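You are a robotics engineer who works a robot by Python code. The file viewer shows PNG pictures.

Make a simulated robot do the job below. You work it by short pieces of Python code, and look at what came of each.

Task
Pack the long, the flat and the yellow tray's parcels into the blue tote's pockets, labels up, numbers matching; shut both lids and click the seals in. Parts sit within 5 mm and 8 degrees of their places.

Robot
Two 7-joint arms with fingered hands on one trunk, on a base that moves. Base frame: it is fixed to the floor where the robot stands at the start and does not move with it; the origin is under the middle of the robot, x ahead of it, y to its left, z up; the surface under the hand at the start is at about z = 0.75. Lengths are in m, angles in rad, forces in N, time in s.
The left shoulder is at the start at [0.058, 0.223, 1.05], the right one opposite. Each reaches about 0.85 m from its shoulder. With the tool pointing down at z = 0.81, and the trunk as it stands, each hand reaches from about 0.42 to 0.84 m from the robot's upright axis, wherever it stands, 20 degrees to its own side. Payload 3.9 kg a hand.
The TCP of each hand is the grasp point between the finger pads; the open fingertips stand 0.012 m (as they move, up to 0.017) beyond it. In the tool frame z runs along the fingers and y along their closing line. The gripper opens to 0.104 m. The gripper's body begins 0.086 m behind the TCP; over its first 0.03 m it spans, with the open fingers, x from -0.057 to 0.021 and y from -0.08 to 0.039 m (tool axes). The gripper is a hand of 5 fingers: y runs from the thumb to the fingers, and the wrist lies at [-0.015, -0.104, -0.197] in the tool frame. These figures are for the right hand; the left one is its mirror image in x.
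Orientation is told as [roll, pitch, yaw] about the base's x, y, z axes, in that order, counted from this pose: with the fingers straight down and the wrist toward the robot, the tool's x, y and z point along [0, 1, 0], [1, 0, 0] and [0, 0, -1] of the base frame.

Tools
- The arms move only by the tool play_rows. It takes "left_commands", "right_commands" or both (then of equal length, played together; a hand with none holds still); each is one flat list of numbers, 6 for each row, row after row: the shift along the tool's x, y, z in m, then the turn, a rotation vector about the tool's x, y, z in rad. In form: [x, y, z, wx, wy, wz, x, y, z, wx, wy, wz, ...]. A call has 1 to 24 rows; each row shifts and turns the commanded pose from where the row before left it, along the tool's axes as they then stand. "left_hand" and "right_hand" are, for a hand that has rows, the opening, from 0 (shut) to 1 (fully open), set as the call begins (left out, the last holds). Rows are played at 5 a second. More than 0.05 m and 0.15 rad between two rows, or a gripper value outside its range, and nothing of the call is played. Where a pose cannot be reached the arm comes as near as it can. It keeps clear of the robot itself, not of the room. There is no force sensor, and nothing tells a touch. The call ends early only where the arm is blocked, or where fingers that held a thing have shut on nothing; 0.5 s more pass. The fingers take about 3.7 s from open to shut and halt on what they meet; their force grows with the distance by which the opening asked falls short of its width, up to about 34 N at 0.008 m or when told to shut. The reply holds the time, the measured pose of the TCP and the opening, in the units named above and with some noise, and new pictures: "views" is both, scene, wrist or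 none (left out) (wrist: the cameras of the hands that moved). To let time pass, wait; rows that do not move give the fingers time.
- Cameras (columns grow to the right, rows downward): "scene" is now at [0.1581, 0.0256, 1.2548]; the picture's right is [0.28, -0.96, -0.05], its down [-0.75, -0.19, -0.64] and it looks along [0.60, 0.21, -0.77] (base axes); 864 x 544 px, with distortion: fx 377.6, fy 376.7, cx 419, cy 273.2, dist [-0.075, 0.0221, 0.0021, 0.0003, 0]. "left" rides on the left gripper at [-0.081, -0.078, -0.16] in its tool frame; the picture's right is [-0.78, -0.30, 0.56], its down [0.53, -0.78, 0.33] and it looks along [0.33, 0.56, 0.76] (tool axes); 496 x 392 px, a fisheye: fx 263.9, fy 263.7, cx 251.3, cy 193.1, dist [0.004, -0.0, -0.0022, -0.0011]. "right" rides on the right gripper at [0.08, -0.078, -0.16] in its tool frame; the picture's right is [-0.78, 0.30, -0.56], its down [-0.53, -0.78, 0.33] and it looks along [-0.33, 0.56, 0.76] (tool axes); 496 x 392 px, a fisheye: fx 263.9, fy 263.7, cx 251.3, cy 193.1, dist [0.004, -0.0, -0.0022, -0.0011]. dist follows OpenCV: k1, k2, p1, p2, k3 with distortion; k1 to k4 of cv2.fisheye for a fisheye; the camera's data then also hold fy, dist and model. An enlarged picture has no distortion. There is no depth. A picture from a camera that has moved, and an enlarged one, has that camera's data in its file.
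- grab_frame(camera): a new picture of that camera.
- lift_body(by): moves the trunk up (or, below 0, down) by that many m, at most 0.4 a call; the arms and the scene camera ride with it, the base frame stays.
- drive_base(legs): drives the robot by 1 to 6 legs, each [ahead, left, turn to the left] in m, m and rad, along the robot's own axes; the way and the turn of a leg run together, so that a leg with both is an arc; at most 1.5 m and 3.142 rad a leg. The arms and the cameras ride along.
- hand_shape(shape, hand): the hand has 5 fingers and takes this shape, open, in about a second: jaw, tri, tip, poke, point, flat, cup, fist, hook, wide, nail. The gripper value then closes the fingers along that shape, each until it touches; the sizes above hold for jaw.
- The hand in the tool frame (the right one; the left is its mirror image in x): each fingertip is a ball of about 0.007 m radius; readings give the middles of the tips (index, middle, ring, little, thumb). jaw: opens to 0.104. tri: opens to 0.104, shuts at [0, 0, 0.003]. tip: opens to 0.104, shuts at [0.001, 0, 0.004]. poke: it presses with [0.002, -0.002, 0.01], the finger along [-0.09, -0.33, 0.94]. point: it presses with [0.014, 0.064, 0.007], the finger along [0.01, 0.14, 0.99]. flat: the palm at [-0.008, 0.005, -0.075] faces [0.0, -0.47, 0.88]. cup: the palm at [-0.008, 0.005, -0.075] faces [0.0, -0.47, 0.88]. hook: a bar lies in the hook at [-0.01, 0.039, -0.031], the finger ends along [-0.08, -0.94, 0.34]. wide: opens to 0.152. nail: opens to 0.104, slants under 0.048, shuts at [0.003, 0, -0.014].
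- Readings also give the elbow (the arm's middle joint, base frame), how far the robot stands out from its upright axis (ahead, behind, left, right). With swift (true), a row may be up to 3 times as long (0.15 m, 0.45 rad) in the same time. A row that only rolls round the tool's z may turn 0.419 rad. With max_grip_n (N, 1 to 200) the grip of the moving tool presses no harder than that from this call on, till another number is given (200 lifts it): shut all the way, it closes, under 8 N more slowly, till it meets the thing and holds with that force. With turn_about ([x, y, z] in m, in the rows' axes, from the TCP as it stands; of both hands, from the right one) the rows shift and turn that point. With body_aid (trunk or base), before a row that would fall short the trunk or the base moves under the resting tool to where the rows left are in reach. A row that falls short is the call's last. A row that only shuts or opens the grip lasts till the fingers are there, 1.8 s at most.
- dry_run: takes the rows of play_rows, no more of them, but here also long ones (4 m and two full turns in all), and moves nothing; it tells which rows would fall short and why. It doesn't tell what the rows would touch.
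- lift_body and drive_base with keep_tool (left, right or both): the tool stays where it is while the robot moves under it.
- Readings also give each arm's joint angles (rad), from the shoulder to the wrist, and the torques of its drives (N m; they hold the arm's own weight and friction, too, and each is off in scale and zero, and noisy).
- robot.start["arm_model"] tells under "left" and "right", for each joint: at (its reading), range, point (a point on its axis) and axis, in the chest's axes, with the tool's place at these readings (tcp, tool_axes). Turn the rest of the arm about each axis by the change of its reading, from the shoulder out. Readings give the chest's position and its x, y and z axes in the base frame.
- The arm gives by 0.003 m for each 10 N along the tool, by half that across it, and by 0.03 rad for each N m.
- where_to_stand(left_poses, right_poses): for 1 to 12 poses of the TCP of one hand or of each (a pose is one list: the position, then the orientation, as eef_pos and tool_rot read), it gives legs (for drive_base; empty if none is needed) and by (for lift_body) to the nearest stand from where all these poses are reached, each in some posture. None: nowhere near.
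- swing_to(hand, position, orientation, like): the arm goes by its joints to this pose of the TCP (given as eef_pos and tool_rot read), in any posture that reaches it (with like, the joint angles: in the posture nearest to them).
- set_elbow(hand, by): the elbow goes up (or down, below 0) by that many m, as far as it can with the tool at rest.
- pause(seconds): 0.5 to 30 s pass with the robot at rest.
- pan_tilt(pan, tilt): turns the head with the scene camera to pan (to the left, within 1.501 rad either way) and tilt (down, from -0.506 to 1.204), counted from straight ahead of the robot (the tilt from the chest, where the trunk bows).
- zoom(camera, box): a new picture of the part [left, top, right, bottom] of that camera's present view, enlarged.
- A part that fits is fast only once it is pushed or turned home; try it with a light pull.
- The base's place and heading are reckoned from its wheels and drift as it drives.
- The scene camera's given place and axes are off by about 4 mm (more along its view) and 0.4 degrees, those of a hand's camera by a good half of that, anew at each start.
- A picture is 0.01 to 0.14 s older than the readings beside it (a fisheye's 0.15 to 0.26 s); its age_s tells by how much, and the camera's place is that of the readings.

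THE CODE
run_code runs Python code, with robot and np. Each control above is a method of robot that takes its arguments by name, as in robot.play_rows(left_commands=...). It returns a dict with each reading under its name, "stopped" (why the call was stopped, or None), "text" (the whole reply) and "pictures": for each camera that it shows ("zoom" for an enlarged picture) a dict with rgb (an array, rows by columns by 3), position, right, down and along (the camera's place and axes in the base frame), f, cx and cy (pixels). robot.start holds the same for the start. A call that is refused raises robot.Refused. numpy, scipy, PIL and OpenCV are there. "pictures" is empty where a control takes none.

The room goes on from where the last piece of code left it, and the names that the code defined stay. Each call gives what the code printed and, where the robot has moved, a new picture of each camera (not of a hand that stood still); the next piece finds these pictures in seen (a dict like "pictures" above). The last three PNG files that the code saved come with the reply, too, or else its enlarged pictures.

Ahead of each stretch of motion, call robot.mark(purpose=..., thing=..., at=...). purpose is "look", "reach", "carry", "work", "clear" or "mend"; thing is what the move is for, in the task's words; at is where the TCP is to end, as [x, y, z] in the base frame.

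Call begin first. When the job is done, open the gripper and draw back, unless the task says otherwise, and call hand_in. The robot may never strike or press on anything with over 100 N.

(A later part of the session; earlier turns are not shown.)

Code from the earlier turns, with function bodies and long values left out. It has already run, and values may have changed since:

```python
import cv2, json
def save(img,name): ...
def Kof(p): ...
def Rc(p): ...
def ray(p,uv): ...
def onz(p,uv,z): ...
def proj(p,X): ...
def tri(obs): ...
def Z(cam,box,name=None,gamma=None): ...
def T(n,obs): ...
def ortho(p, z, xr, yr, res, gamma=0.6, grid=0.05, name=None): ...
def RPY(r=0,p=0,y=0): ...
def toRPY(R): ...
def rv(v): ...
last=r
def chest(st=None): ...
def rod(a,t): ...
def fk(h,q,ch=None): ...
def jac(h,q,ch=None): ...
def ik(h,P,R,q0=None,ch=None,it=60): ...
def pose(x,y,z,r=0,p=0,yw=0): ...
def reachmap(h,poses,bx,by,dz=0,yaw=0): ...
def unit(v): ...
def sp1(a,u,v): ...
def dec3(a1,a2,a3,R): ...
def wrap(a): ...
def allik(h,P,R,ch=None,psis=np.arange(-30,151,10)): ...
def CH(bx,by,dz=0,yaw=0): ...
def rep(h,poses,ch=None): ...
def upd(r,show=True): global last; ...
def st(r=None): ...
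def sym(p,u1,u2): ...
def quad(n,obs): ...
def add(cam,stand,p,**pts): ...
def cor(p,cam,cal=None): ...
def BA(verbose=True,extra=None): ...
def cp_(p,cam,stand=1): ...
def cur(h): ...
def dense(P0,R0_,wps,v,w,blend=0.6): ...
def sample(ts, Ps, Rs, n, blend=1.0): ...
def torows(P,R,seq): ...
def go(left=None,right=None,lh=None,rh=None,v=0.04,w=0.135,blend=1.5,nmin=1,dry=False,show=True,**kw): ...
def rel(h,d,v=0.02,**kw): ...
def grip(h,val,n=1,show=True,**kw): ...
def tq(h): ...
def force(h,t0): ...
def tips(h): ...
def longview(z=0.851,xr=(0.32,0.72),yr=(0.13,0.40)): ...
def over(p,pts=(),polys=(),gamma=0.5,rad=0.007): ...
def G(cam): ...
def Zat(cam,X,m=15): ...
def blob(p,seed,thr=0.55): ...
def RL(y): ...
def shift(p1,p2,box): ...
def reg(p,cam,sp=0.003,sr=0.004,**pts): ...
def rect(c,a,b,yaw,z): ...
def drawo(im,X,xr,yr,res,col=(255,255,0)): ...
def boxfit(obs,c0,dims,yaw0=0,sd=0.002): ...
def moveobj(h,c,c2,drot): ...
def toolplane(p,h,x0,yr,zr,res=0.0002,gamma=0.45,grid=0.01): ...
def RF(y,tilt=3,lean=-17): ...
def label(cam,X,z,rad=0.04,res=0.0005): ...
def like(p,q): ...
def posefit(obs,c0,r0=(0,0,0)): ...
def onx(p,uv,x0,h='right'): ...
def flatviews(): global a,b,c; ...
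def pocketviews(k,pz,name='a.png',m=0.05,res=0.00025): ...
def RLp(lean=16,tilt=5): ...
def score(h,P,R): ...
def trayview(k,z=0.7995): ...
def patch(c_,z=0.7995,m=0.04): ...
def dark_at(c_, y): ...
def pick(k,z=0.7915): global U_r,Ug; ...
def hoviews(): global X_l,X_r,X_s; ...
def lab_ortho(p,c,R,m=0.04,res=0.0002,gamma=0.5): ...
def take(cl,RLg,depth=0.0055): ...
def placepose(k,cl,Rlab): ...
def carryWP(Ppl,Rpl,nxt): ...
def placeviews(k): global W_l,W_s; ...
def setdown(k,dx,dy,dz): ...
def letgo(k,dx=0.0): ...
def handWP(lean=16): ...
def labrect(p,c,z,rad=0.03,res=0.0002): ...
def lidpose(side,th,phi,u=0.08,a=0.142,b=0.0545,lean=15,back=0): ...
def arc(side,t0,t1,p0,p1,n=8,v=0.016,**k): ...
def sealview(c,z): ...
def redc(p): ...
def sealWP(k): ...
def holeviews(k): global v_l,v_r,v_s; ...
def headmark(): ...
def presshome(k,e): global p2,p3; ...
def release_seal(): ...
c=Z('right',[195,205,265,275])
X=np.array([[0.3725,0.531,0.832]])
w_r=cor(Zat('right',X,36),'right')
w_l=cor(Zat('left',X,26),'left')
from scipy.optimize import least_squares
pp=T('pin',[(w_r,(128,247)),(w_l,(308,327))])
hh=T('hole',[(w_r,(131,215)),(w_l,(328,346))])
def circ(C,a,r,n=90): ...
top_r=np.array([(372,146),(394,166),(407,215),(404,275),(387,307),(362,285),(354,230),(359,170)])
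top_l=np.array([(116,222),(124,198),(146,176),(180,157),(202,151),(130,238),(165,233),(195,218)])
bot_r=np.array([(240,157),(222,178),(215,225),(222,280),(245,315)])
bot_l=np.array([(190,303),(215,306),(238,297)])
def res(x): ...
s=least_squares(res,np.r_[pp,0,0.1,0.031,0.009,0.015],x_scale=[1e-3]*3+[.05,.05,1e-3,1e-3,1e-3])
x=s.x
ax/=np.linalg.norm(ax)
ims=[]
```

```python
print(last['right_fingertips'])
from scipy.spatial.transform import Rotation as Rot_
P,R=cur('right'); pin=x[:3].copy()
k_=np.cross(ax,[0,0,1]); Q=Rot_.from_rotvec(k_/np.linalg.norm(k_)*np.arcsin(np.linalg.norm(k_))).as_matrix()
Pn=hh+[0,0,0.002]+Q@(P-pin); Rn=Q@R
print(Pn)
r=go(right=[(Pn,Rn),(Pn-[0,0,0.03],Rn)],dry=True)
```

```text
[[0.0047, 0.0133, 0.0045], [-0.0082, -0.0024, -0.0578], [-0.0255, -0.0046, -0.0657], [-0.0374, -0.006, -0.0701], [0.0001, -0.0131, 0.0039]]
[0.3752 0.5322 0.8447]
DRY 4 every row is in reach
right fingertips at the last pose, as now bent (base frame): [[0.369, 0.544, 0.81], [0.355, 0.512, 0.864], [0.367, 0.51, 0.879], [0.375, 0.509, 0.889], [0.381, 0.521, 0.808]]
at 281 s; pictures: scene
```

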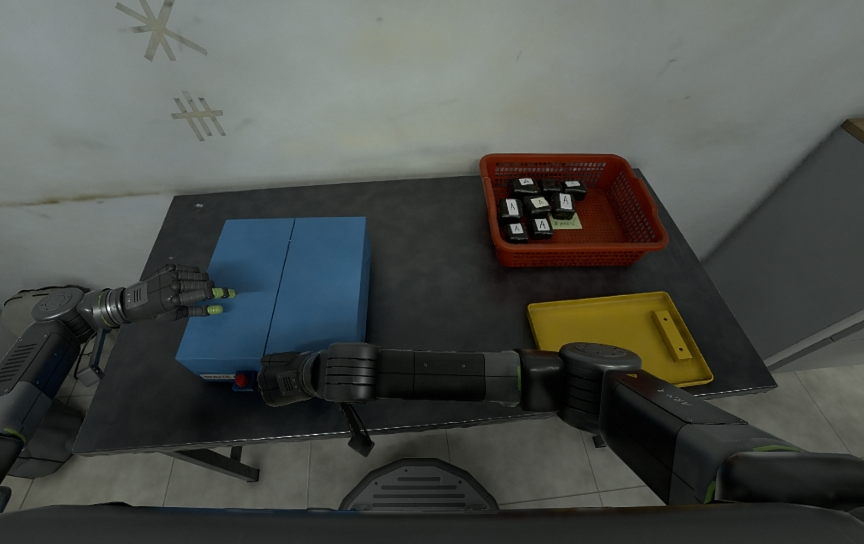

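```python
robot.mark(purpose='carry',thing='seal',at=Pn.tolist())
go(right=[(Pn,Rn)],v=0.004,w=0.07)
print(last['right_fingertips'])
w_r=cor(Zat('right',X,36),'right'); w_l=cor(Zat('left',X,26),'left')
save(np.hstack([over(w_r),over(w_l)]),'a.png')
```

```text
t 282.8 stopped None base [0.0809, 0.3131, 0.004] chest [0.0518, 0.319, 1.2707]
l [0.474  0.6543 0.9227] [ 20.4 -48.2 -89.3] w 0.0535 tip q [ 0.11  0.86 -0.14  1.18  2.44 -1.47 -2.05] E [0.13 0.78 1.06]
r [0.376  0.5306 0.8425] [-34.  -10.9 109.9] w 0.0134 tip q [ 0.65  0.13 -1.5   1.65  0.47 -0.57 -0.49] E [0.29 0.07 1.01]
["right joints allow a turn about the tool's z of: [0.698, -1.745]"]
[[0.0047, 0.0133, 0.0045], [-0.0082, -0.0024, -0.0578], [-0.0255, -0.0046, -0.0657], [-0.0374, -0.006, -0.0701], [0.0042, -0.013, 0.0033]]
at 283 s; pictures: scene, right, a.png
```

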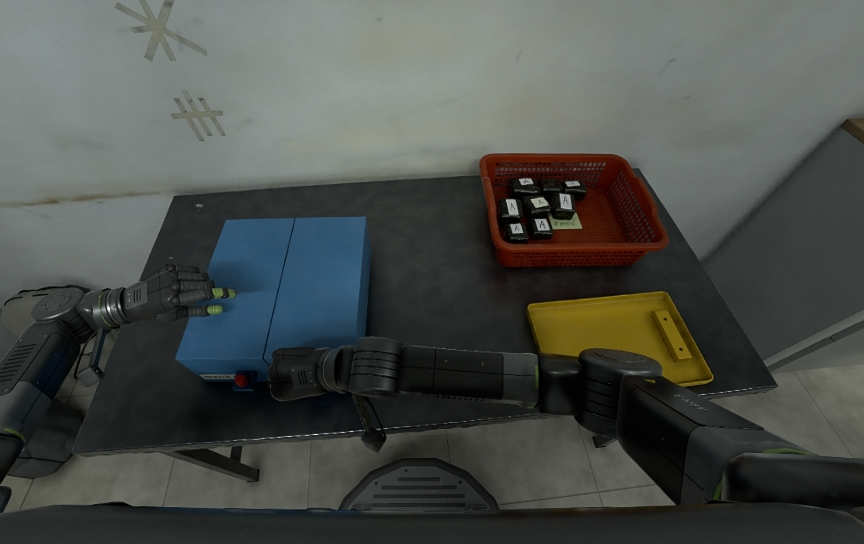

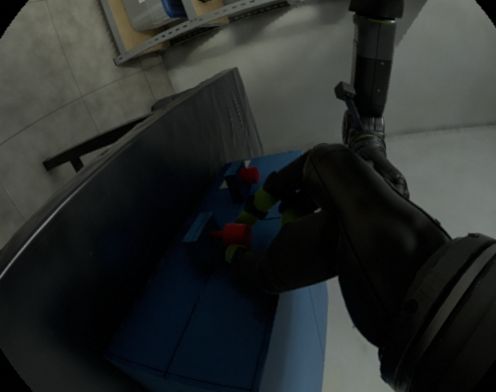

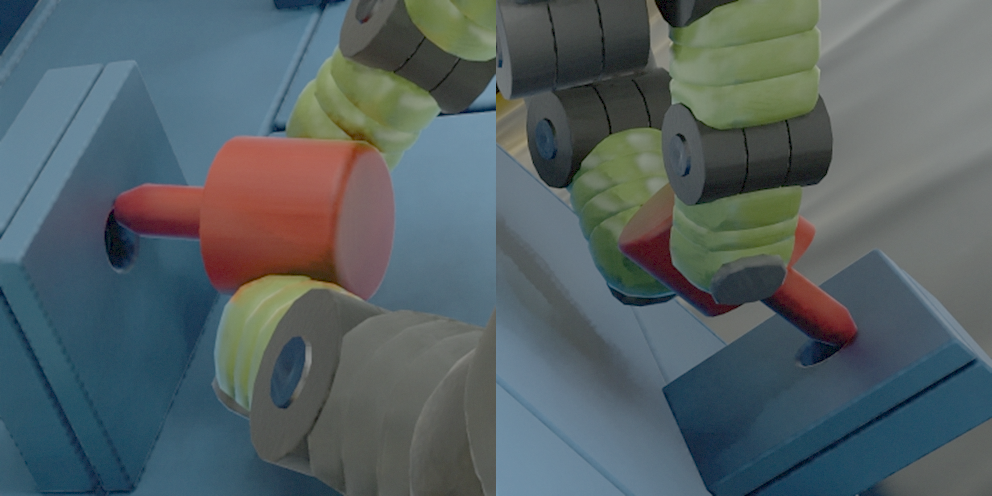

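```python
pp=T('pin',[(w_r,(115,207)),(w_l,(357,342))]); hh=T('hole',[(w_r,(121,241)),(w_l,(328,346))])
print(pp-hh, cur('right')[0]-Pn)
X2=np.array([[0.3725,0.5325,0.817]])
y_r=cor(Zat('right',X2,18),'right'); y_l=cor(Zat('left',X2,14),'left')
save(np.hstack([over(y_r),over(y_l)]),'a.png')
```

```text
pin [0.3694 0.5339 0.814 ] [0.0002 0.0002]
hole [0.3725 0.5315 0.8146] [0.0002 0.0002]
[-0.0031  0.0024 -0.0006] [ 0.0008 -0.0016 -0.0022]
at 283 s; pictures: a.png
```

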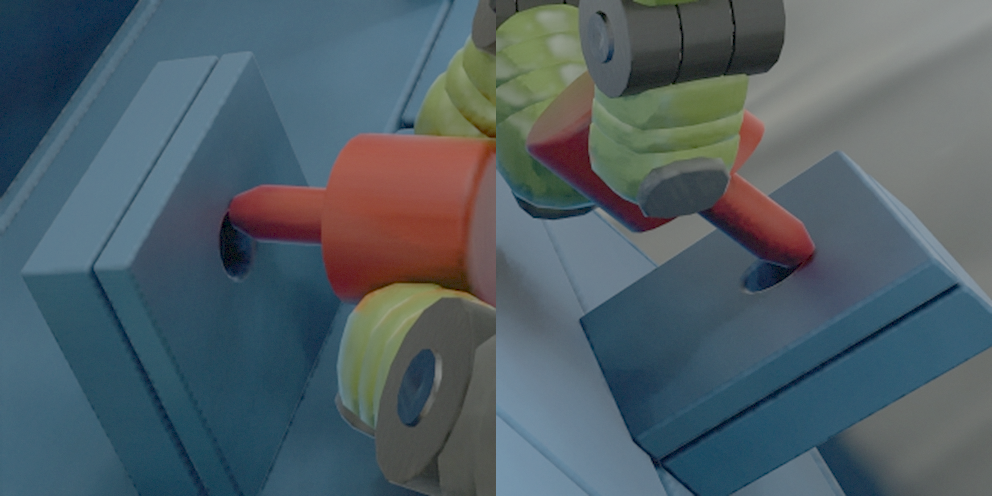

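```python
e=pp-hh
P,R=cur('right')
robot.mark(purpose='carry',thing='seal',at=(P-[e[0],e[1],0]).tolist())
go(right=[(P+[-e[0]/2,-e[1]/2,0.0012],R),(P+[-e[0],-e[1],0.0003],R)],v=0.002)
print(last['right_fingertips'], cur('right')[0]-P)
y_r=cor(Zat('right',X2,18),'right'); y_l=cor(Zat('left',X2,14),'left')
save(np.hstack([over(y_r),over(y_l)]),'a.png')
```

```text
t 283.9 stopped None base [0.0809, 0.3131, 0.004] chest [0.0518, 0.3189, 1.2707]
l [0.474  0.6542 0.9227] [ 20.4 -48.2 -89.3] w 0.0535 tip q [ 0.11  0.86 -0.14  1.18  2.44 -1.47 -2.05] E [0.13 0.78 1.06]
r [0.3781 0.529  0.8441] [-34.  -10.9 109.9] w 0.013 tip q [ 0.65  0.14 -1.5   1.65  0.48 -0.57 -0.49] E [0.29 0.07 1.01]
["right joints allow a turn about the tool's z of: [0.698, -1.745]"]
[[0.0047, 0.0133, 0.0045], [-0.0082, -0.0024, -0.0578], [-0.0255, -0.0046, -0.0657], [-0.0374, -0.006, -0.0701], [0.0057, -0.0129, 0.0027]] [ 0.0021 -0.0016  0.0016]
at 284 s; pictures: scene, a.png
```

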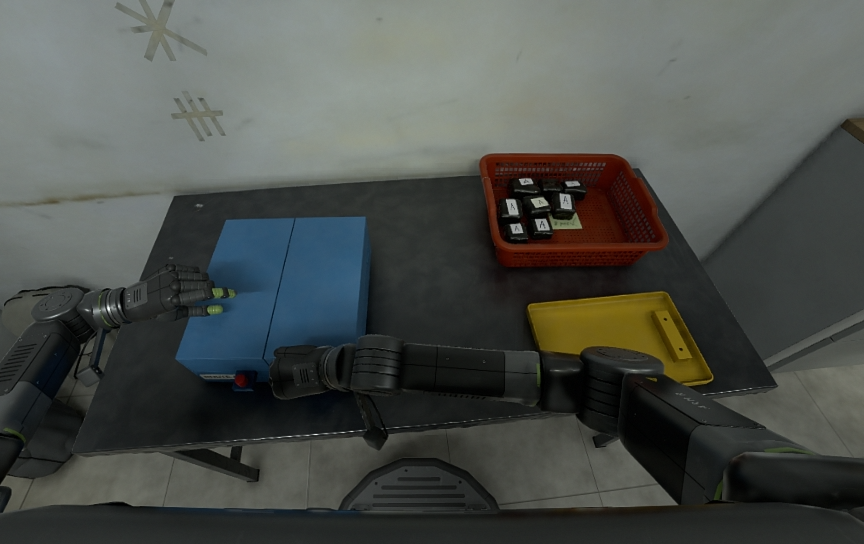

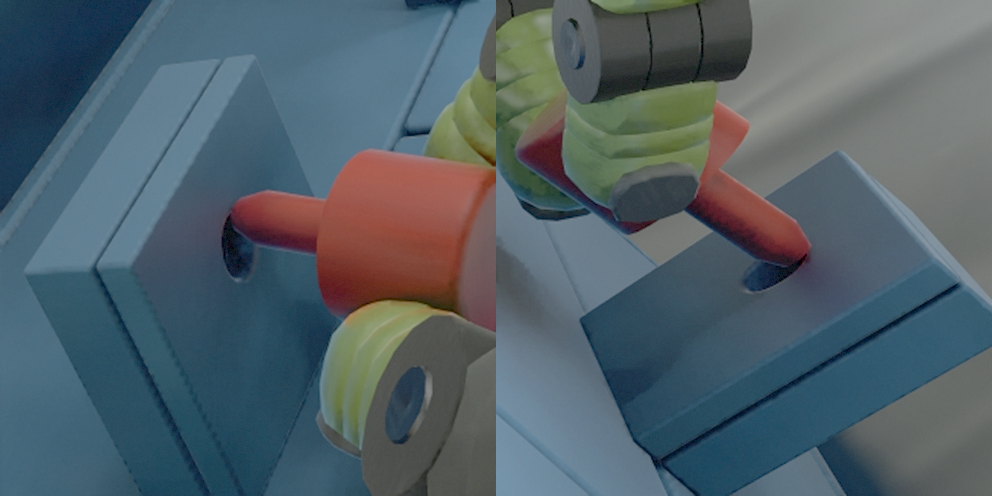

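```python
pp=T('pin',[(y_r,(232,214)),(y_l,(311,254))]); hh=T('hole',[(y_r,(238,248)),(y_l,(274,274))])
print(pp-hh)
w_r=cor(Zat('right',X,36),'right'); w_l=cor(Zat('left',X,26),'left')
save(np.hstack([over(w_r),over(w_l)]),'a.png')
print(last['text'])
```

```text
pin [0.3693 0.5331 0.815 ] [0.0001 0.0001]
hole [0.3734 0.5322 0.8147] [0.0001 0.0001]
[-0.0041  0.0009  0.0003]
clock: 283.9
left_eef_pos: [0.474, 0.6542, 0.9227]
left_tool_rot: [0.356, -0.842, -1.559]
left_gripper_width: 0.0535
left_shape: tip
left_fingertips: [[-0.0004, 0.0332, 0.0047], [0.0092, -0.0038, -0.0468], [0.0251, -0.0068, -0.0553], [0.0361, -0.0076, -0.0616], [0.0001, -0.035, 0.0035]]
left_joint angles: [0.11, 0.86, -0.138, 1.183, 2.442, -1.473, -2.047]
left_joint torques: [6.72, 8.64, 6.7, 3.34, 0.78, -0.38, -0.08]
left_elbow: [0.1341, 0.7822, 1.06]
right_eef_pos: [0.3781, 0.529, 0.8441]
right_tool_rot: [-0.593, -0.191, 1.918]
right_gripper_width: 0.013
right_shape: tip
right_fingertips: [[0.0047, 0.0133, 0.0045], [-0.0082, -0.0024, -0.0578], [-0.0255, -0.0046, -0.0657], [-0.0374, -0.006, -0.0701], [0.0057, -0.0129, 0.0027]]
right_joint angles: [0.654, 0.138, -1.501, 1.648, 0.478, -0.569, -0.492]
right_joint torques: [6.53, -3.22, 4.92, 4.27, -0.27, 0.9, 0.04]
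right_elbow: [0.2945, 0.0665, 1.0116]
right joints allow a turn about the tool's z of: [0.698, -1.745]
trunk travel left (down, up): [-0.384, 0.007]
robot x, y, heading: [0.0809, 0.3131, 0.004]
stands out: [0.431, 0.307, 0.595, 0.3]
chest position: [0.0518, 0.3189, 1.2707]
chest axes: [[1.0, -0.0011, -0.0008], [0.0011, 1.0, -0.0022], [0.0008, 0.0022, 1.0]]
head pan, tilt: [0.002, 0.949]
at 284 s; pictures: a.png
```

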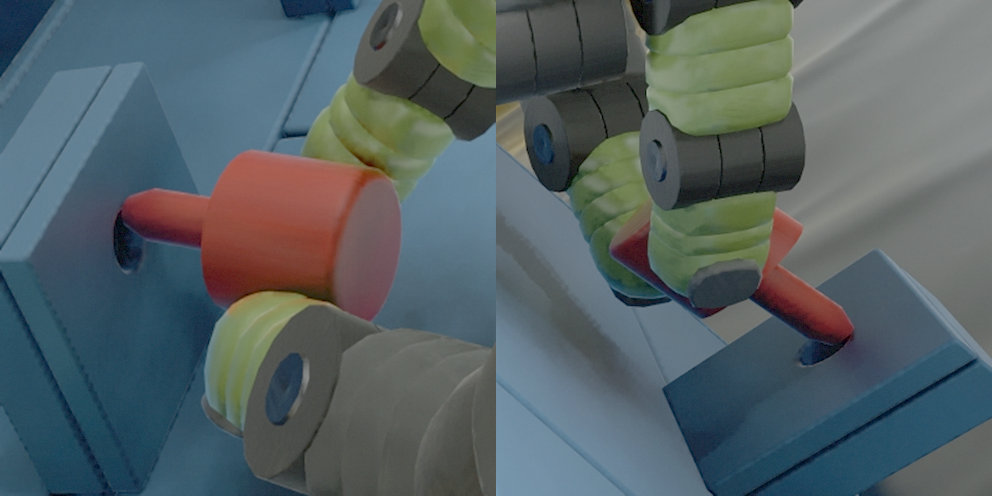

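```python
c1=cor(Z('right',[200,190,340,330]),'right'); 
c2=cor(Zat('left',np.array([[0.385,0.51,0.86]]),70),'left')
c3=cor(Z('scene',[220,325,360,413]),'scene')
save(np.hstack([over(c1),over(c2)]),'a.png'); save(over(c3),'b.png')
top_r=np.array([(376,167),(396,188),(401,225),(391,275),(368,319),(340,300),(333,265),(345,205),(358,180)])
top_l=np.array([(114,245),(125,222),(150,204)])
bot_r=np.array([(247,151),(222,175),(205,220),(203,270),(222,308)])
bot_l=np.array([(306,227),(296,250),(278,270),(207,317)])
def res(x):
    P0=x[:3]; a=np.array([x[3],x[4],1.]); a/=np.linalg.norm(a); L,r,Lb=0.0314,0.0088,0.0155
    out=[]
    for p,pts,l in((w_r,top_r,L),(w_l,top_l,L),(w_r,bot_r,Lb),(w_l,bot_l,Lb)):
        c=proj(p,circ(P0+a*l,a,r,720)); out+=list(np.min(np.linalg.norm(pts[:,None]-c[None],axis=2),axis=1))
    out+=list(proj(w_r,P0[None])[0]-pin_r)+list(proj(w_l,P0[None])[0]-pin_l)
    return np.array(out)
pin_r=[123,211]; pin_l=[354,333]
s=least_squares(res,np.r_[pp,0.1,-0.2],x_scale=[1e-3]*3+[.05,.05]); print(s.x,np.abs(s.fun).mean())
x=s.x; ax=np.array([x[3],x[4],1.]); ax/=np.linalg.norm(ax); print('axis',ax,np.degrees(np.arccos(ax[2])), 'head',x[:3]+ax*0.0235); print(tips('right'))
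```

```text
[ 0.3694  0.533   0.8149  0.14   -0.1514] 1.9869131156948003
axis [ 0.1372 -0.1483  0.9794] 11.65358140416105 head [0.3726 0.5295 0.8379]
[[0.3719 0.5419 0.8404]
 [0.3583 0.5087 0.8952]
 [0.3694 0.5072 0.9107]
 [0.3775 0.5066 0.9206]
 [0.379  0.517  0.8363]]
at 284 s; pictures: a.png, b.png
```

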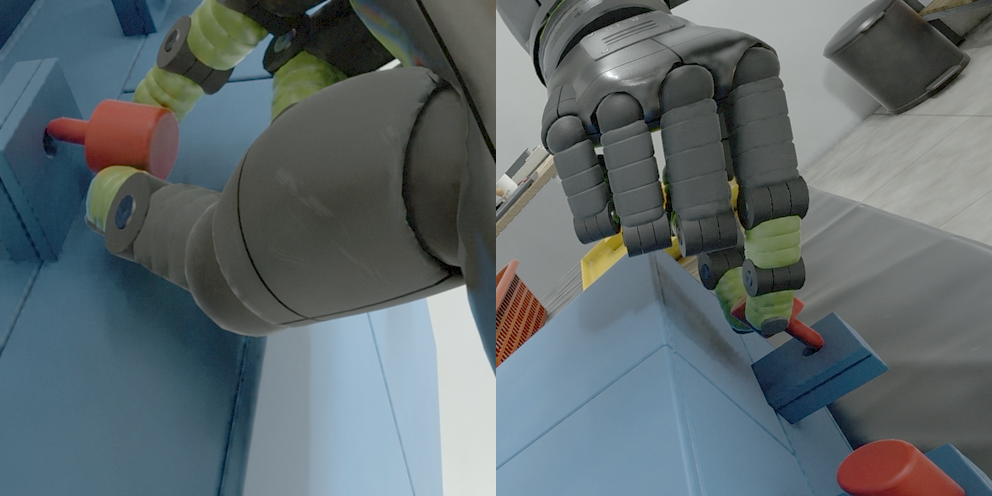

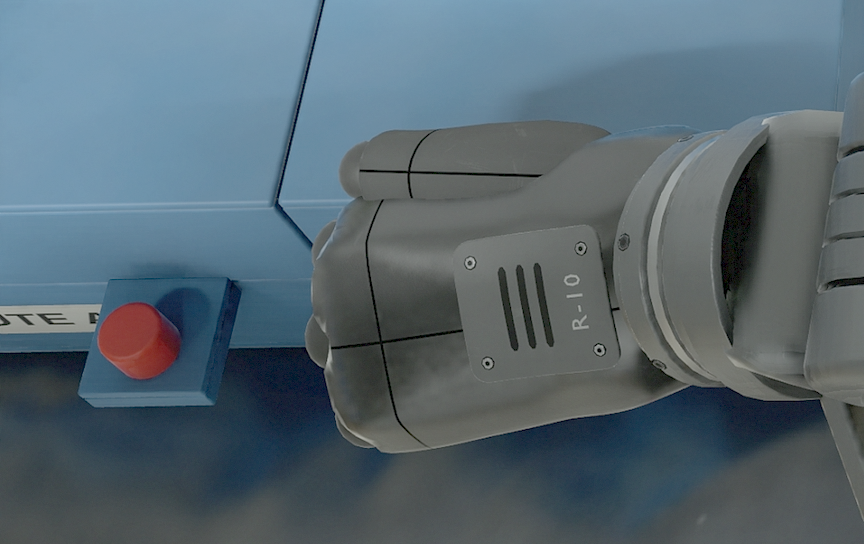

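```python
P,R=cur('right'); pin=x[:3].copy(); hh=np.array([0.3729,0.5318,0.8146])
k_=np.cross(ax,[0,0,1]); Q=Rot_.from_rotvec(0.85*k_/np.linalg.norm(k_)*np.arcsin(np.linalg.norm(k_))).as_matrix()
Pn=hh+[0,0,0.0005]+Q@(P-pin); Rn=Q@R
robot.mark(purpose='carry',thing='seal',at=Pn.tolist())
go(right=[(Pn,Rn)],v=0.004,w=0.06)
print(last['right_fingertips'], cur('right')[0]-Pn)
y_r=cor(Zat('right',X2,18),'right'); y_l=cor(Zat('left',X2,14),'left')
w_r=cor(Zat('right',X,36),'right'); w_l=cor(Zat('left',X,26),'left')
save(np.hstack([over(w_r),over(w_l)]),'a.png')
```

```text
t 285.4 stopped None base [0.0809, 0.3131, 0.004] chest [0.0518, 0.3191, 1.2707]
l [0.474  0.6541 0.9228] [ 20.4 -48.2 -89.3] w 0.0535 tip q [ 0.11  0.86 -0.14  1.18  2.44 -1.47 -2.05] E [0.13 0.78 1.06]
r [0.3794 0.5314 0.8453] [-37.8  -1.8 110.5] w 0.0129 tip q [ 0.65  0.08 -1.51  1.66  0.34 -0.74 -0.48] E [0.29 0.08 1.01]
["right joints allow a turn about the tool's z of: [0.698, -1.396]"]
[[0.0047, 0.0133, 0.0045], [-0.0082, -0.0024, -0.0578], [-0.0255, -0.0046, -0.0657], [-0.0374, -0.006, -0.0701], [0.0052, -0.0134, 0.0032]] [ 0.0013 -0.0002 -0.0001]
at 285 s; pictures: scene, right, a.png
```

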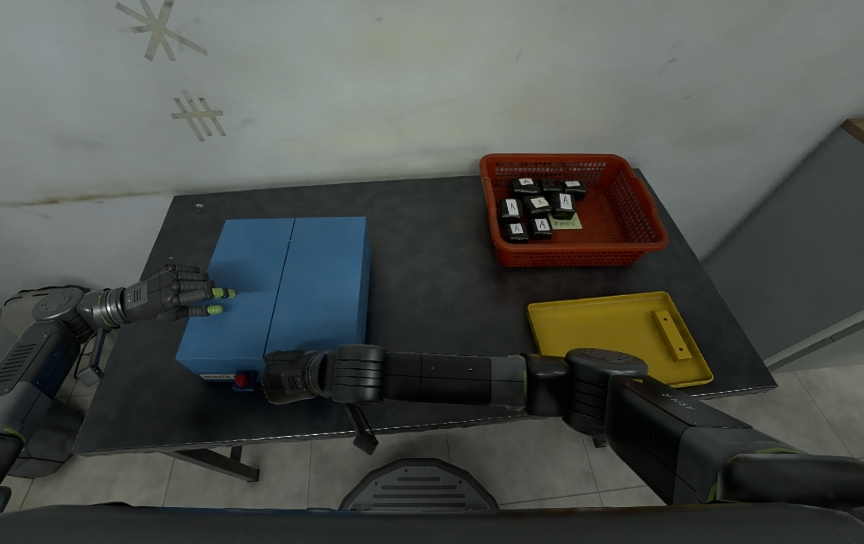

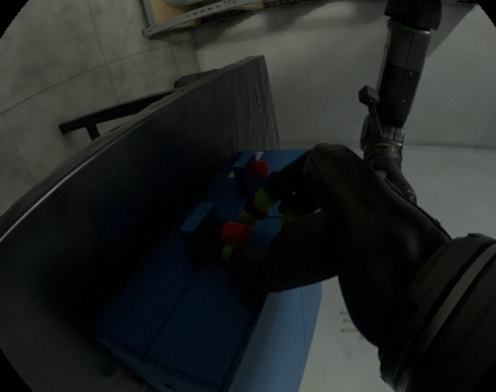

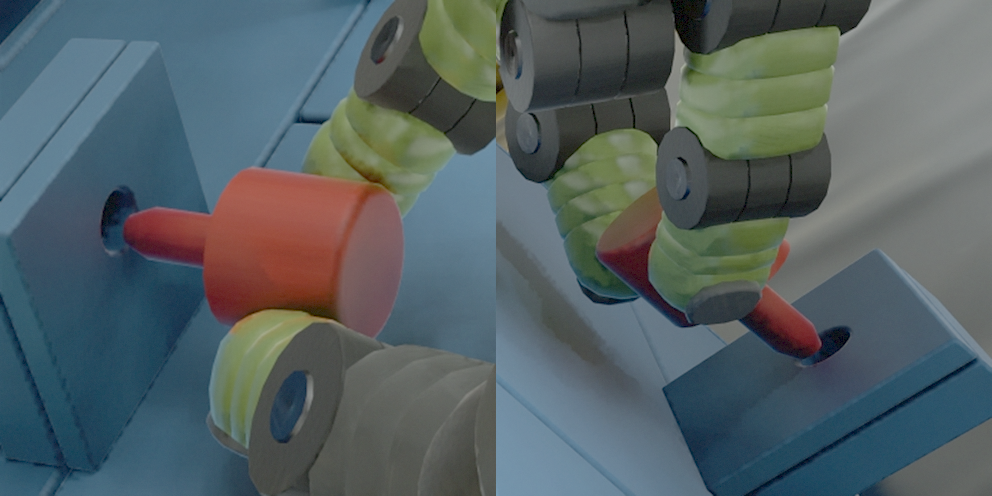

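```python
pp=T('pin',[(w_r,(125,229)),(w_l,(320,351))]); hh=T('hole',[(w_r,(119,221)),(w_l,(328,346))]); e=pp-hh; print(e)
P,R=cur('right'); t00=tq('right'); Pseat0=P-[e[0],e[1],e[2]+0.015]
robot.mark(purpose='work',thing='seal',at=Pseat0.tolist())
go(right=[(P-[e[0]*0.8,e[1]*0.8,0.0015],R),(P-[e[0],e[1],0.0055],R)],v=0.003,blend=1)
print(last['right_fingertips'], cur('right')[0]-P, force('right',t00))
w_r=cor(Zat('right',X,36),'right'); w_l=cor(Zat('left',X,26),'left')
save(np.hstack([over(w_r),over(w_l)]),'a.png')
```

```text
pin [0.3737 0.5308 0.8142] [0.0004 0.0004]
hole [0.3724 0.5305 0.814 ] [0.0005 0.0005]
[0.0012 0.0003 0.0002]
t 286.3 stopped None base [0.0809, 0.3131, 0.004] chest [0.0518, 0.3192, 1.2707]
l [0.4741 0.6543 0.9227] [ 20.4 -48.2 -89.3] w 0.0535 tip q [ 0.11  0.86 -0.14  1.18  2.44 -1.47 -2.05] E [0.13 0.78 1.06]
r [0.3767 0.5327 0.8388] [-37.6  -1.9 110.4] w 0.0129 tip q [ 0.64  0.08 -1.52  1.65  0.33 -0.73 -0.48] E [0.29 0.08 1.01]
["right joints allow a turn about the tool's z of: [0.698, -1.396]"]
[[0.0047, 0.0133, 0.0045], [-0.0082, -0.0024, -0.0578], [-0.0255, -0.0046, -0.0657], [-0.0374, -0.006, -0.0701], [0.0052, -0.0134, 0.0032]] [-0.0027  0.0013 -0.0065] [-0.4  0.5 -1.3]
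at 286 s; pictures: scene, right, a.png
```

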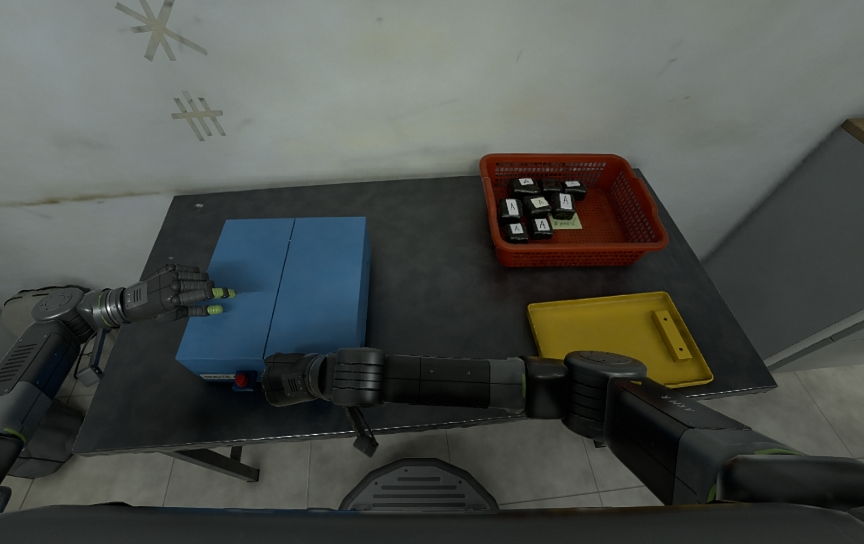

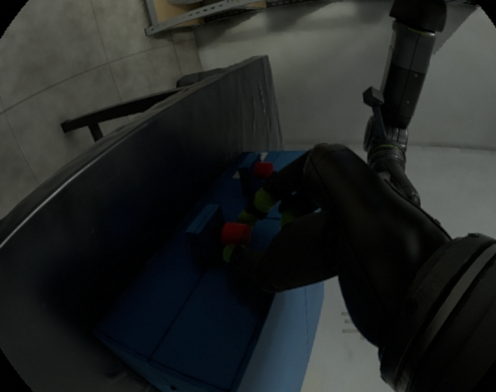

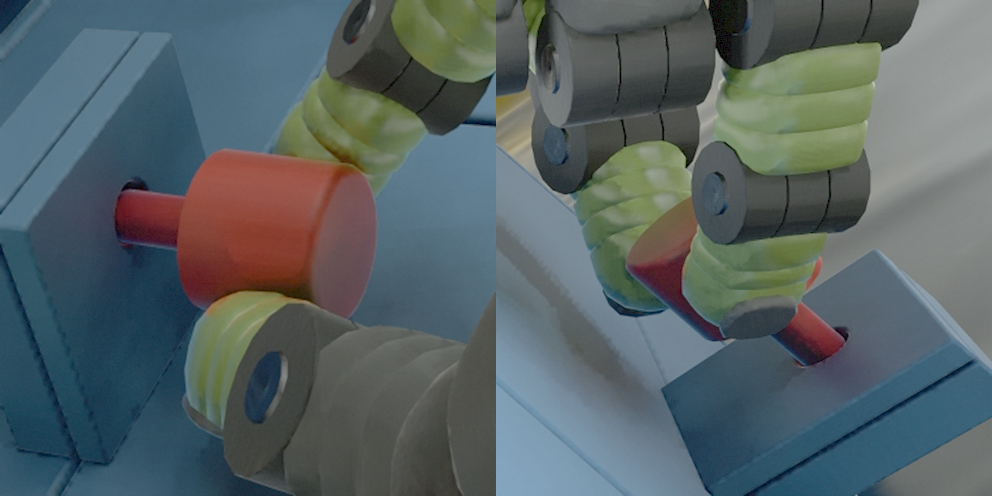

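```python
u=proj(G('left'),np.array([hh+[0,0,0.012]]))[0]; boxL=[u[0]-22,u[1]-22,u[0]+22,u[1]+22]
P,R=cur('right'); t0=tq('right')
# commanded z is Pseat0.z+0.0097 now
go(right=[(P+[0,0,-0.0097-0.013],R,0.003)],blend=1,max_grip_n=28)
print('pressed',cur('right')[0]-Pseat0,force('right',t0),last['stopped'],last['right_fingertips'])
p2,m2=headmark(); print(m2)
w_r=cor(Zat('right',X-[0,0,0.008],36),'right'); w_l=cor(Zat('left',X-[0,0,0.008],26),'left')
save(np.hstack([over(w_r),over(w_l)]),'a.png')
```

```text
t 288.3 stopped None base [0.0809, 0.313, 0.004] chest [0.0493, 0.3169, 1.2697]
l [0.4725 0.6524 0.9228] [ 20.6 -48.  -89.3] w 0.0535 tip q [ 0.11  0.86 -0.14  1.18  2.44 -1.48 -2.05] E [0.14 0.78 1.06]
r [0.375  0.5313 0.8267] [-38.   -2.  110.2] w 0.0113 tip q [ 0.62  0.07 -1.52  1.61  0.3  -0.69 -0.48] E [0.28 0.09 1.  ]
["right joints allow a turn about the tool's z of: [0.698, -1.396]"]
pressed [-0.0032  0.0002 -0.0034] [  1.8   7.5 -13.4] None [[0.0007, 0.0131, 0.0039], [-0.0082, -0.0024, -0.0578], [-0.0255, -0.0046, -0.0657], [-0.0374, -0.006, -0.0701], [-0.0002, -0.0109, 0.0022]]
(np.int64(153), np.int64(219), np.int64(349))
at 288 s; pictures: scene, right, a.png
```

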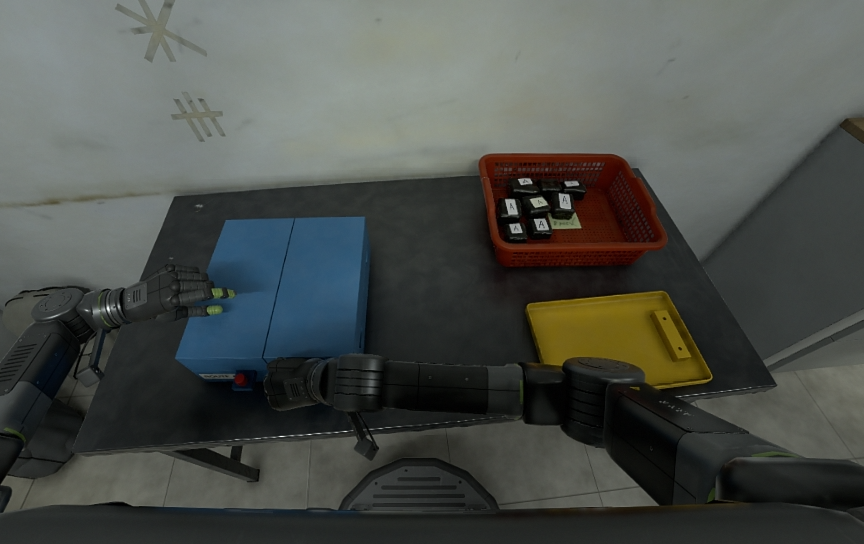

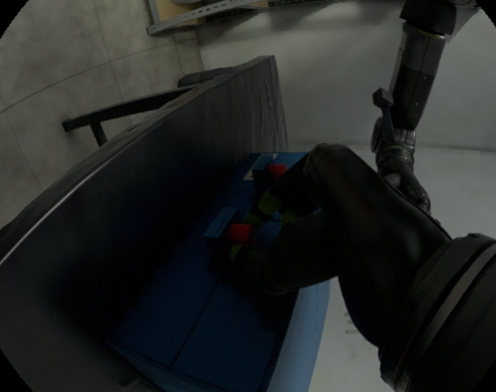

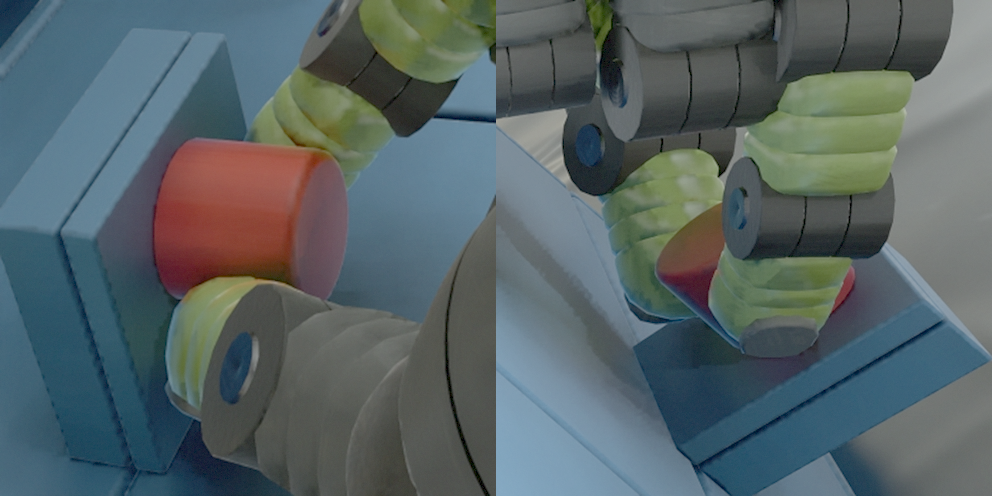

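```python
def show_seat(C):
    ims=[]
    for p in(w_r,w_l):
        im=np.ascontiguousarray(over(p))
        for l in(0,0.0159): cv2.polylines(im,[proj(p,circ(C+[0,0,l],np.array([0,0,1.]),0.0088)).astype(np.int32)],True,(0,255,0),1)
        ims.append(im)
    save(np.hstack(ims),'a.png')
top_r=np.array([(326,151),(342,170),(348,205),(342,255),(326,297),(303,275),(296,235),(303,190),(314,162)])
top_l=np.array([(161,270),(170,246),(195,220),(225,205)])
bot_r=np.array([(190,139),(168,165),(154,215),(157,265),(175,296)])
bot_l=np.array([(359,272),(353,292),(338,311),(243,349)])
def res2(x):
    P0=x[:3]; a=np.array([x[3],x[4],1.]); a/=np.linalg.norm(a); out=[]
    for p,pts,l in((w_r,top_r,0.0159),(w_l,top_l,0.0159),(w_r,bot_r,0),(w_l,bot_l,0)):
        c=proj(p,circ(P0+a*l,a,0.0088,720)); out+=list(np.min(np.linalg.norm(pts[:,None]-c[None],axis=2),axis=1))
    return np.array(out)
s=least_squares(res2,np.r_[hh,0,0],x_scale=[1e-3]*3+[.05,.05]); print(s.x,np.abs(s.fun).mean())
T('tab corner near-left',[(w_r,(224,35)),(w_l,(427,303))])
show_seat(s.x[:3])
```

```text
[0.3725 0.5324 0.8145 0.0322 0.0567] 1.5346398503886585
tab corner near-left [0.3598 0.5502 0.8142] [0. 0.]
at 288 s; pictures: a.png
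```

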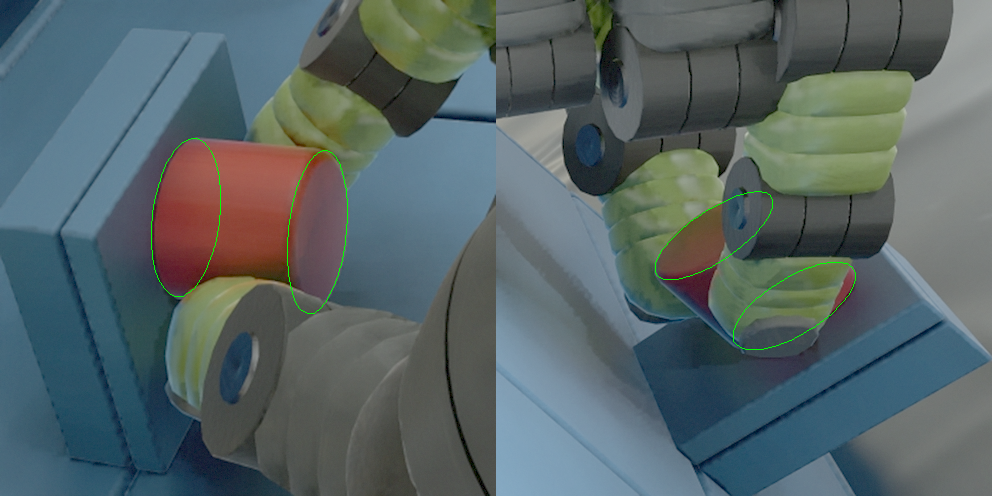

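```python
robot.mark(purpose='work',thing='seal',at=[0.375,0.5313,0.8267])
rel('right',[-0.002,-0.0005,-0.003],v=0.003,show=False); print('pressed',cur('right')[0],force('right',t0),last['right_fingertips'][0],last['right_fingertips'][4])
p2,m2=headmark(); c2=Z('right',[200,205,270,275]); zs=cur('right')[0][2]
dz=(zs+0.0033)-0.8141; print(dz)
rel('right',[0,0,dz],v=0.004,show=False); print('pulled',cur('right')[0],force('right',t0),last['right_gripper_width'],last['right_fingertips'][0],last['right_fingertips'][4])
p3,m3=headmark(); print(m2,m3)
w_r=cor(Zat('right',X-[0,0,0.008],36),'right'); w_l=cor(Zat('left',X-[0,0,0.008],26),'left')
save(np.hstack([over(p2),over(p3)]),'b.png'); show_seat(s.x[:3])
```

```text
pressed [0.3728 0.5326 0.8246] [  1.3   7.3 -17. ] [0.0015, 0.0123, 0.0023] [-0.001, -0.0116, 0.0027]
0.013799999999999923
pulled [0.3747 0.533  0.828 ] [ 1.8 -0.3  3.3] 0.0114 [0.0015, 0.0123, 0.0023] [0.0003, -0.0111, 0.004]
(np.int64(153), np.int64(214), np.int64(350)) (np.int64(158), np.int64(208), np.int64(379))
at 291 s; pictures: scene, b.png, a.png
```

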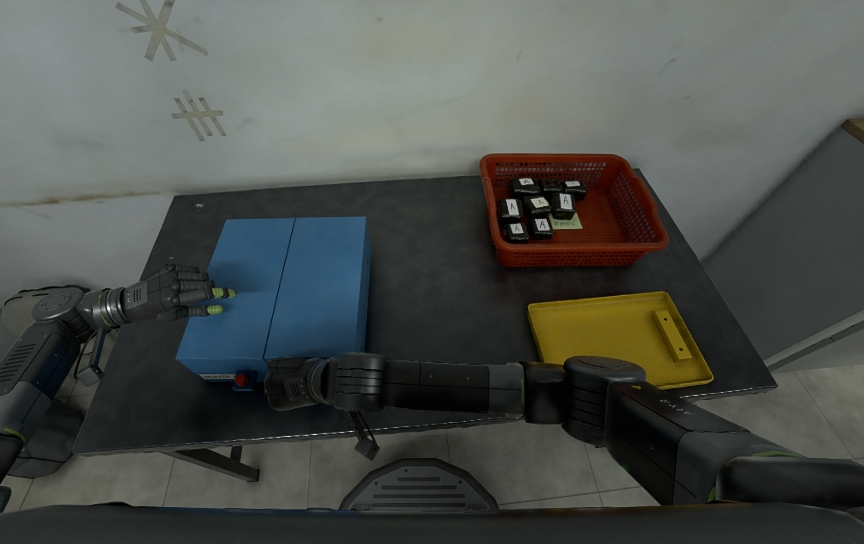

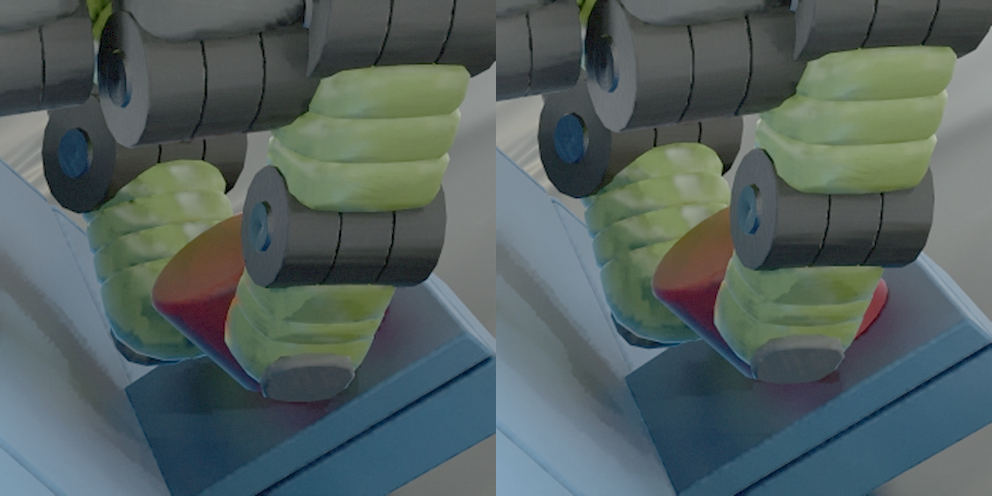

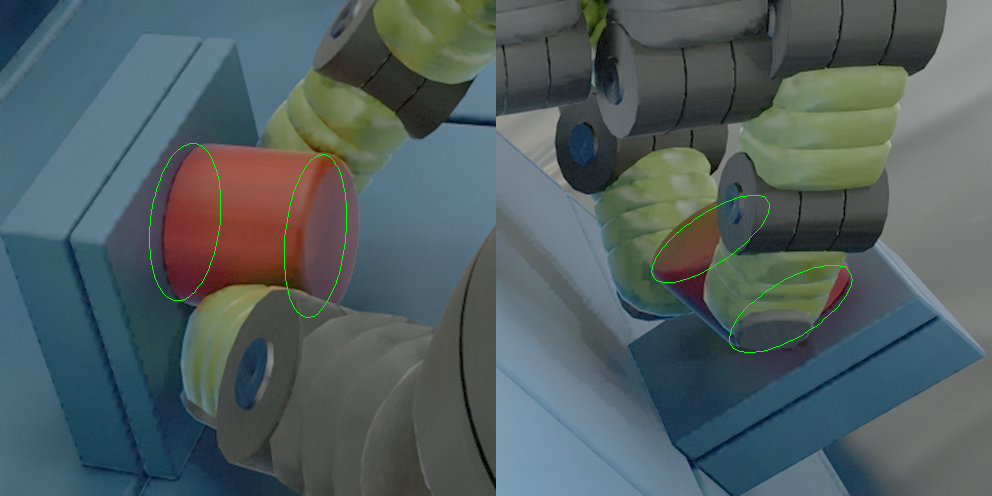

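```python
Xs=np.array([[0.3725,0.532,0.818]])
y_r=cor(Zat('right',Xs,24),'right'); y_l=cor(Zat('left',Xs,20),'left')
save(np.hstack([over(y_r),over(y_l)]),'a.png')
c3=Z('right',[200,205,270,275]); save(np.hstack([over(c2),over(c3)]),'c.png')
```

```text
at 291 s; pictures: a.png, c.png
```

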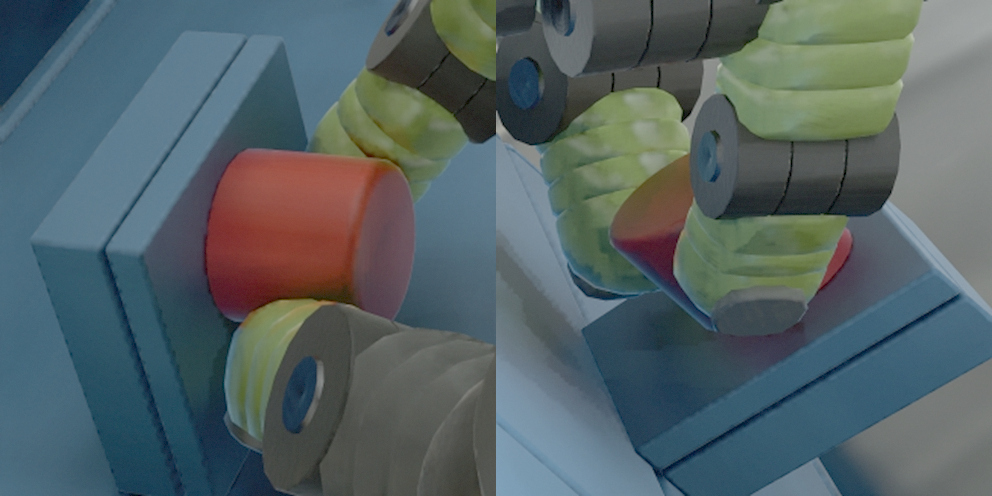

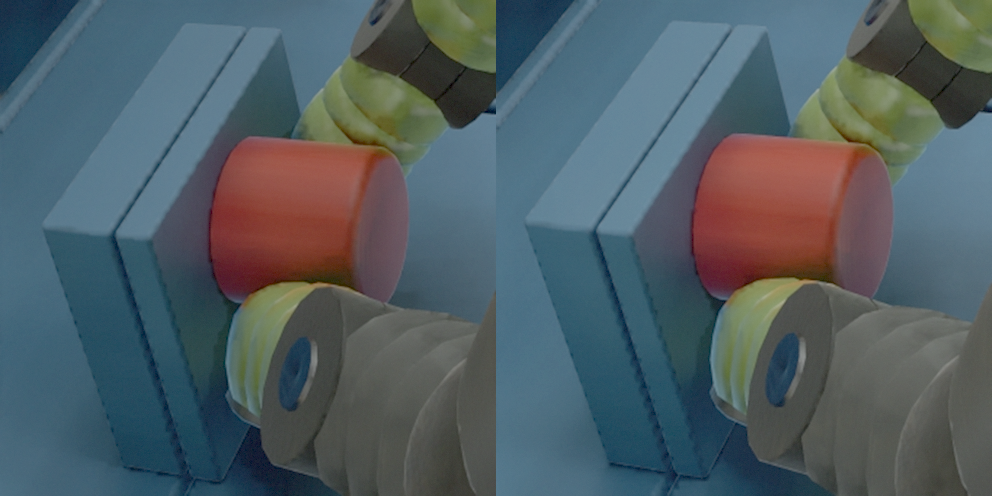

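```python
rel('right',[0,0,0.002],v=0.003,show=False); print('pulled',cur('right')[0],force('right',t0),last['right_gripper_width'],last['right_fingertips'][0],last['right_fingertips'][4], last.get('chest position'))
c4=Z('right',[200,205,270,275]); save(np.hstack([over(c3),over(c4)]),'c.png')
p4,m4=headmark(); print(m3,m4); save(np.hstack([over(p3),over(p4)]),'b.png')
```

```text
pulled [0.3751 0.5325 0.8285] [ 2.8 -2.7  6.7] 0.0114 [0.0015, 0.0123, 0.0023] [-0.0006, -0.0116, 0.0033] [0.0509, 0.3197, 1.27]
(np.int64(158), np.int64(208), np.int64(379)) (np.int64(158), np.int64(209), np.int64(341))
at 291 s; pictures: scene, c.png, b.png
```

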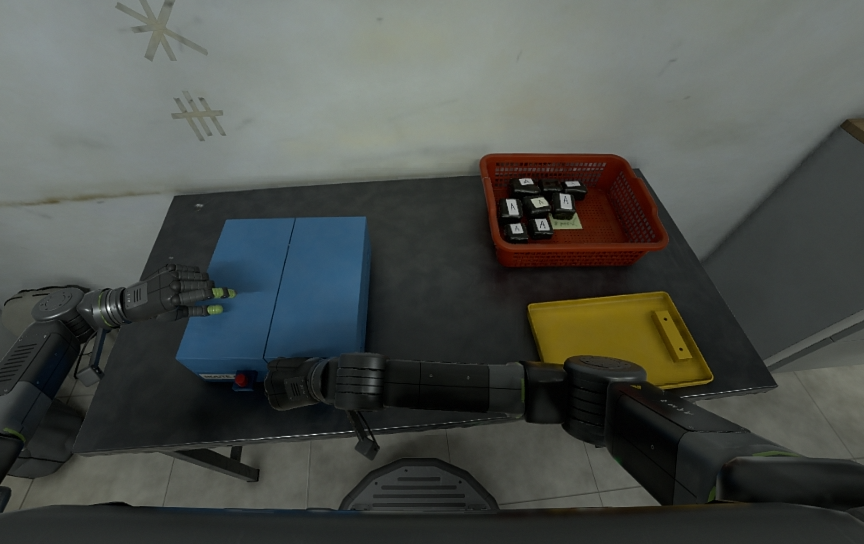

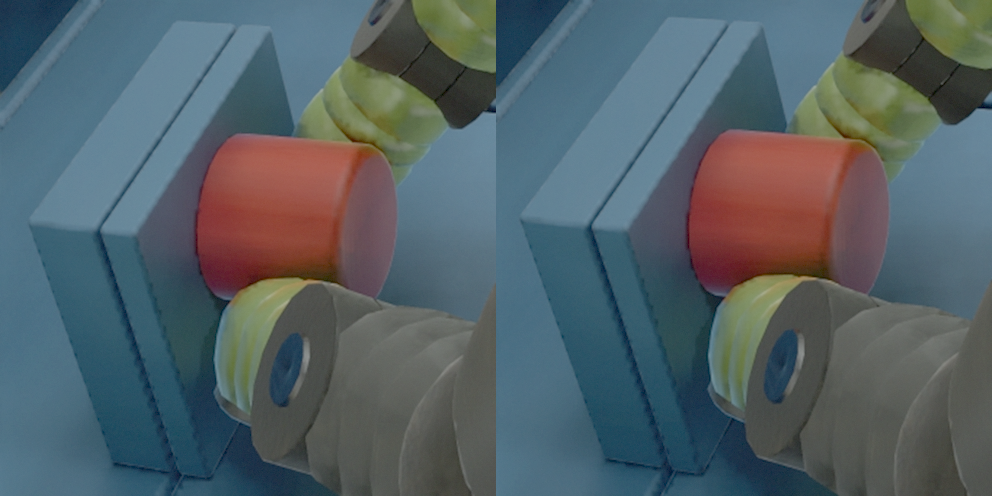

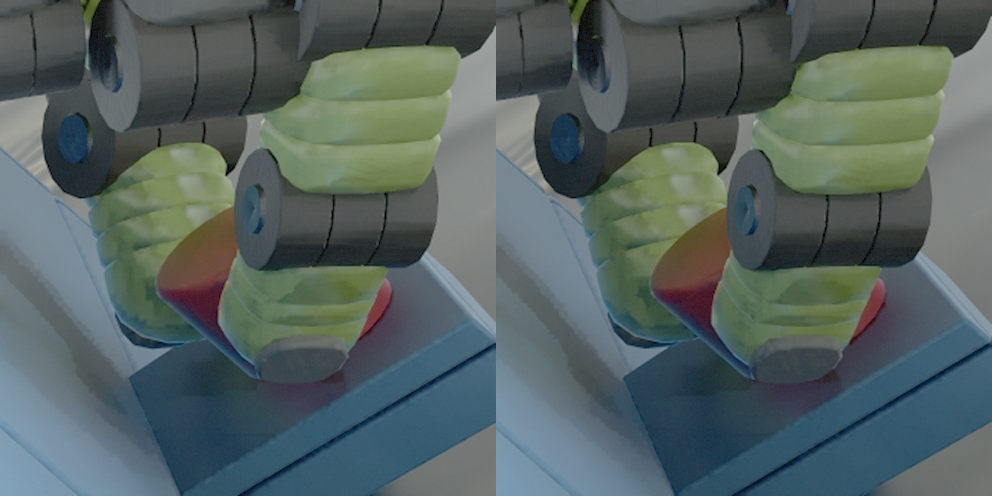

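```python
release_seal()
print(last['right_gripper_width'], force('right',t0))
if last['right_gripper_width']>0.026:
    rel('right',[-0.004,0,0.028],v=0.008)
Xs=np.array([[0.3725,0.532,0.818]])
y_r=cor(Zat('right',Xs,30),'right'); y_l=cor(Zat('left',Xs,24),'left')
save(np.hstack([over(y_r),over(y_l)]),'a.png')
```

```text
0.0322 [[-0.0002, 0.0231, 0.0037], [-0.0085, -0.0039, -0.0487], [-0.0251, -0.0076, -0.0552], [-0.0375, -0.0082, -0.0614], [-0.0002, -0.0245, 0.0027]]
0.0322 [-0.1 -0.4  1.1]
t 295.1 stopped None base [0.0809, 0.3131, 0.004] chest [0.0508, 0.3188, 1.2694]
l [0.4735 0.6551 0.9213] [ 20.4 -48.1 -89.2] w 0.0535 tip q [ 0.11  0.86 -0.14  1.18  2.44 -1.47 -2.05] E [0.13 0.78 1.06]
r [0.3707 0.5312 0.8541] [-37.5  -1.9 110.3] w 0.0325 tip q [ 0.64  0.08 -1.5   1.7   0.33 -0.78 -0.47] E [0.29 0.08 1.01]
["right joints allow a turn about the tool's z of: [0.698, -1.571]"]
at 295 s; pictures: scene, right, a.png
```

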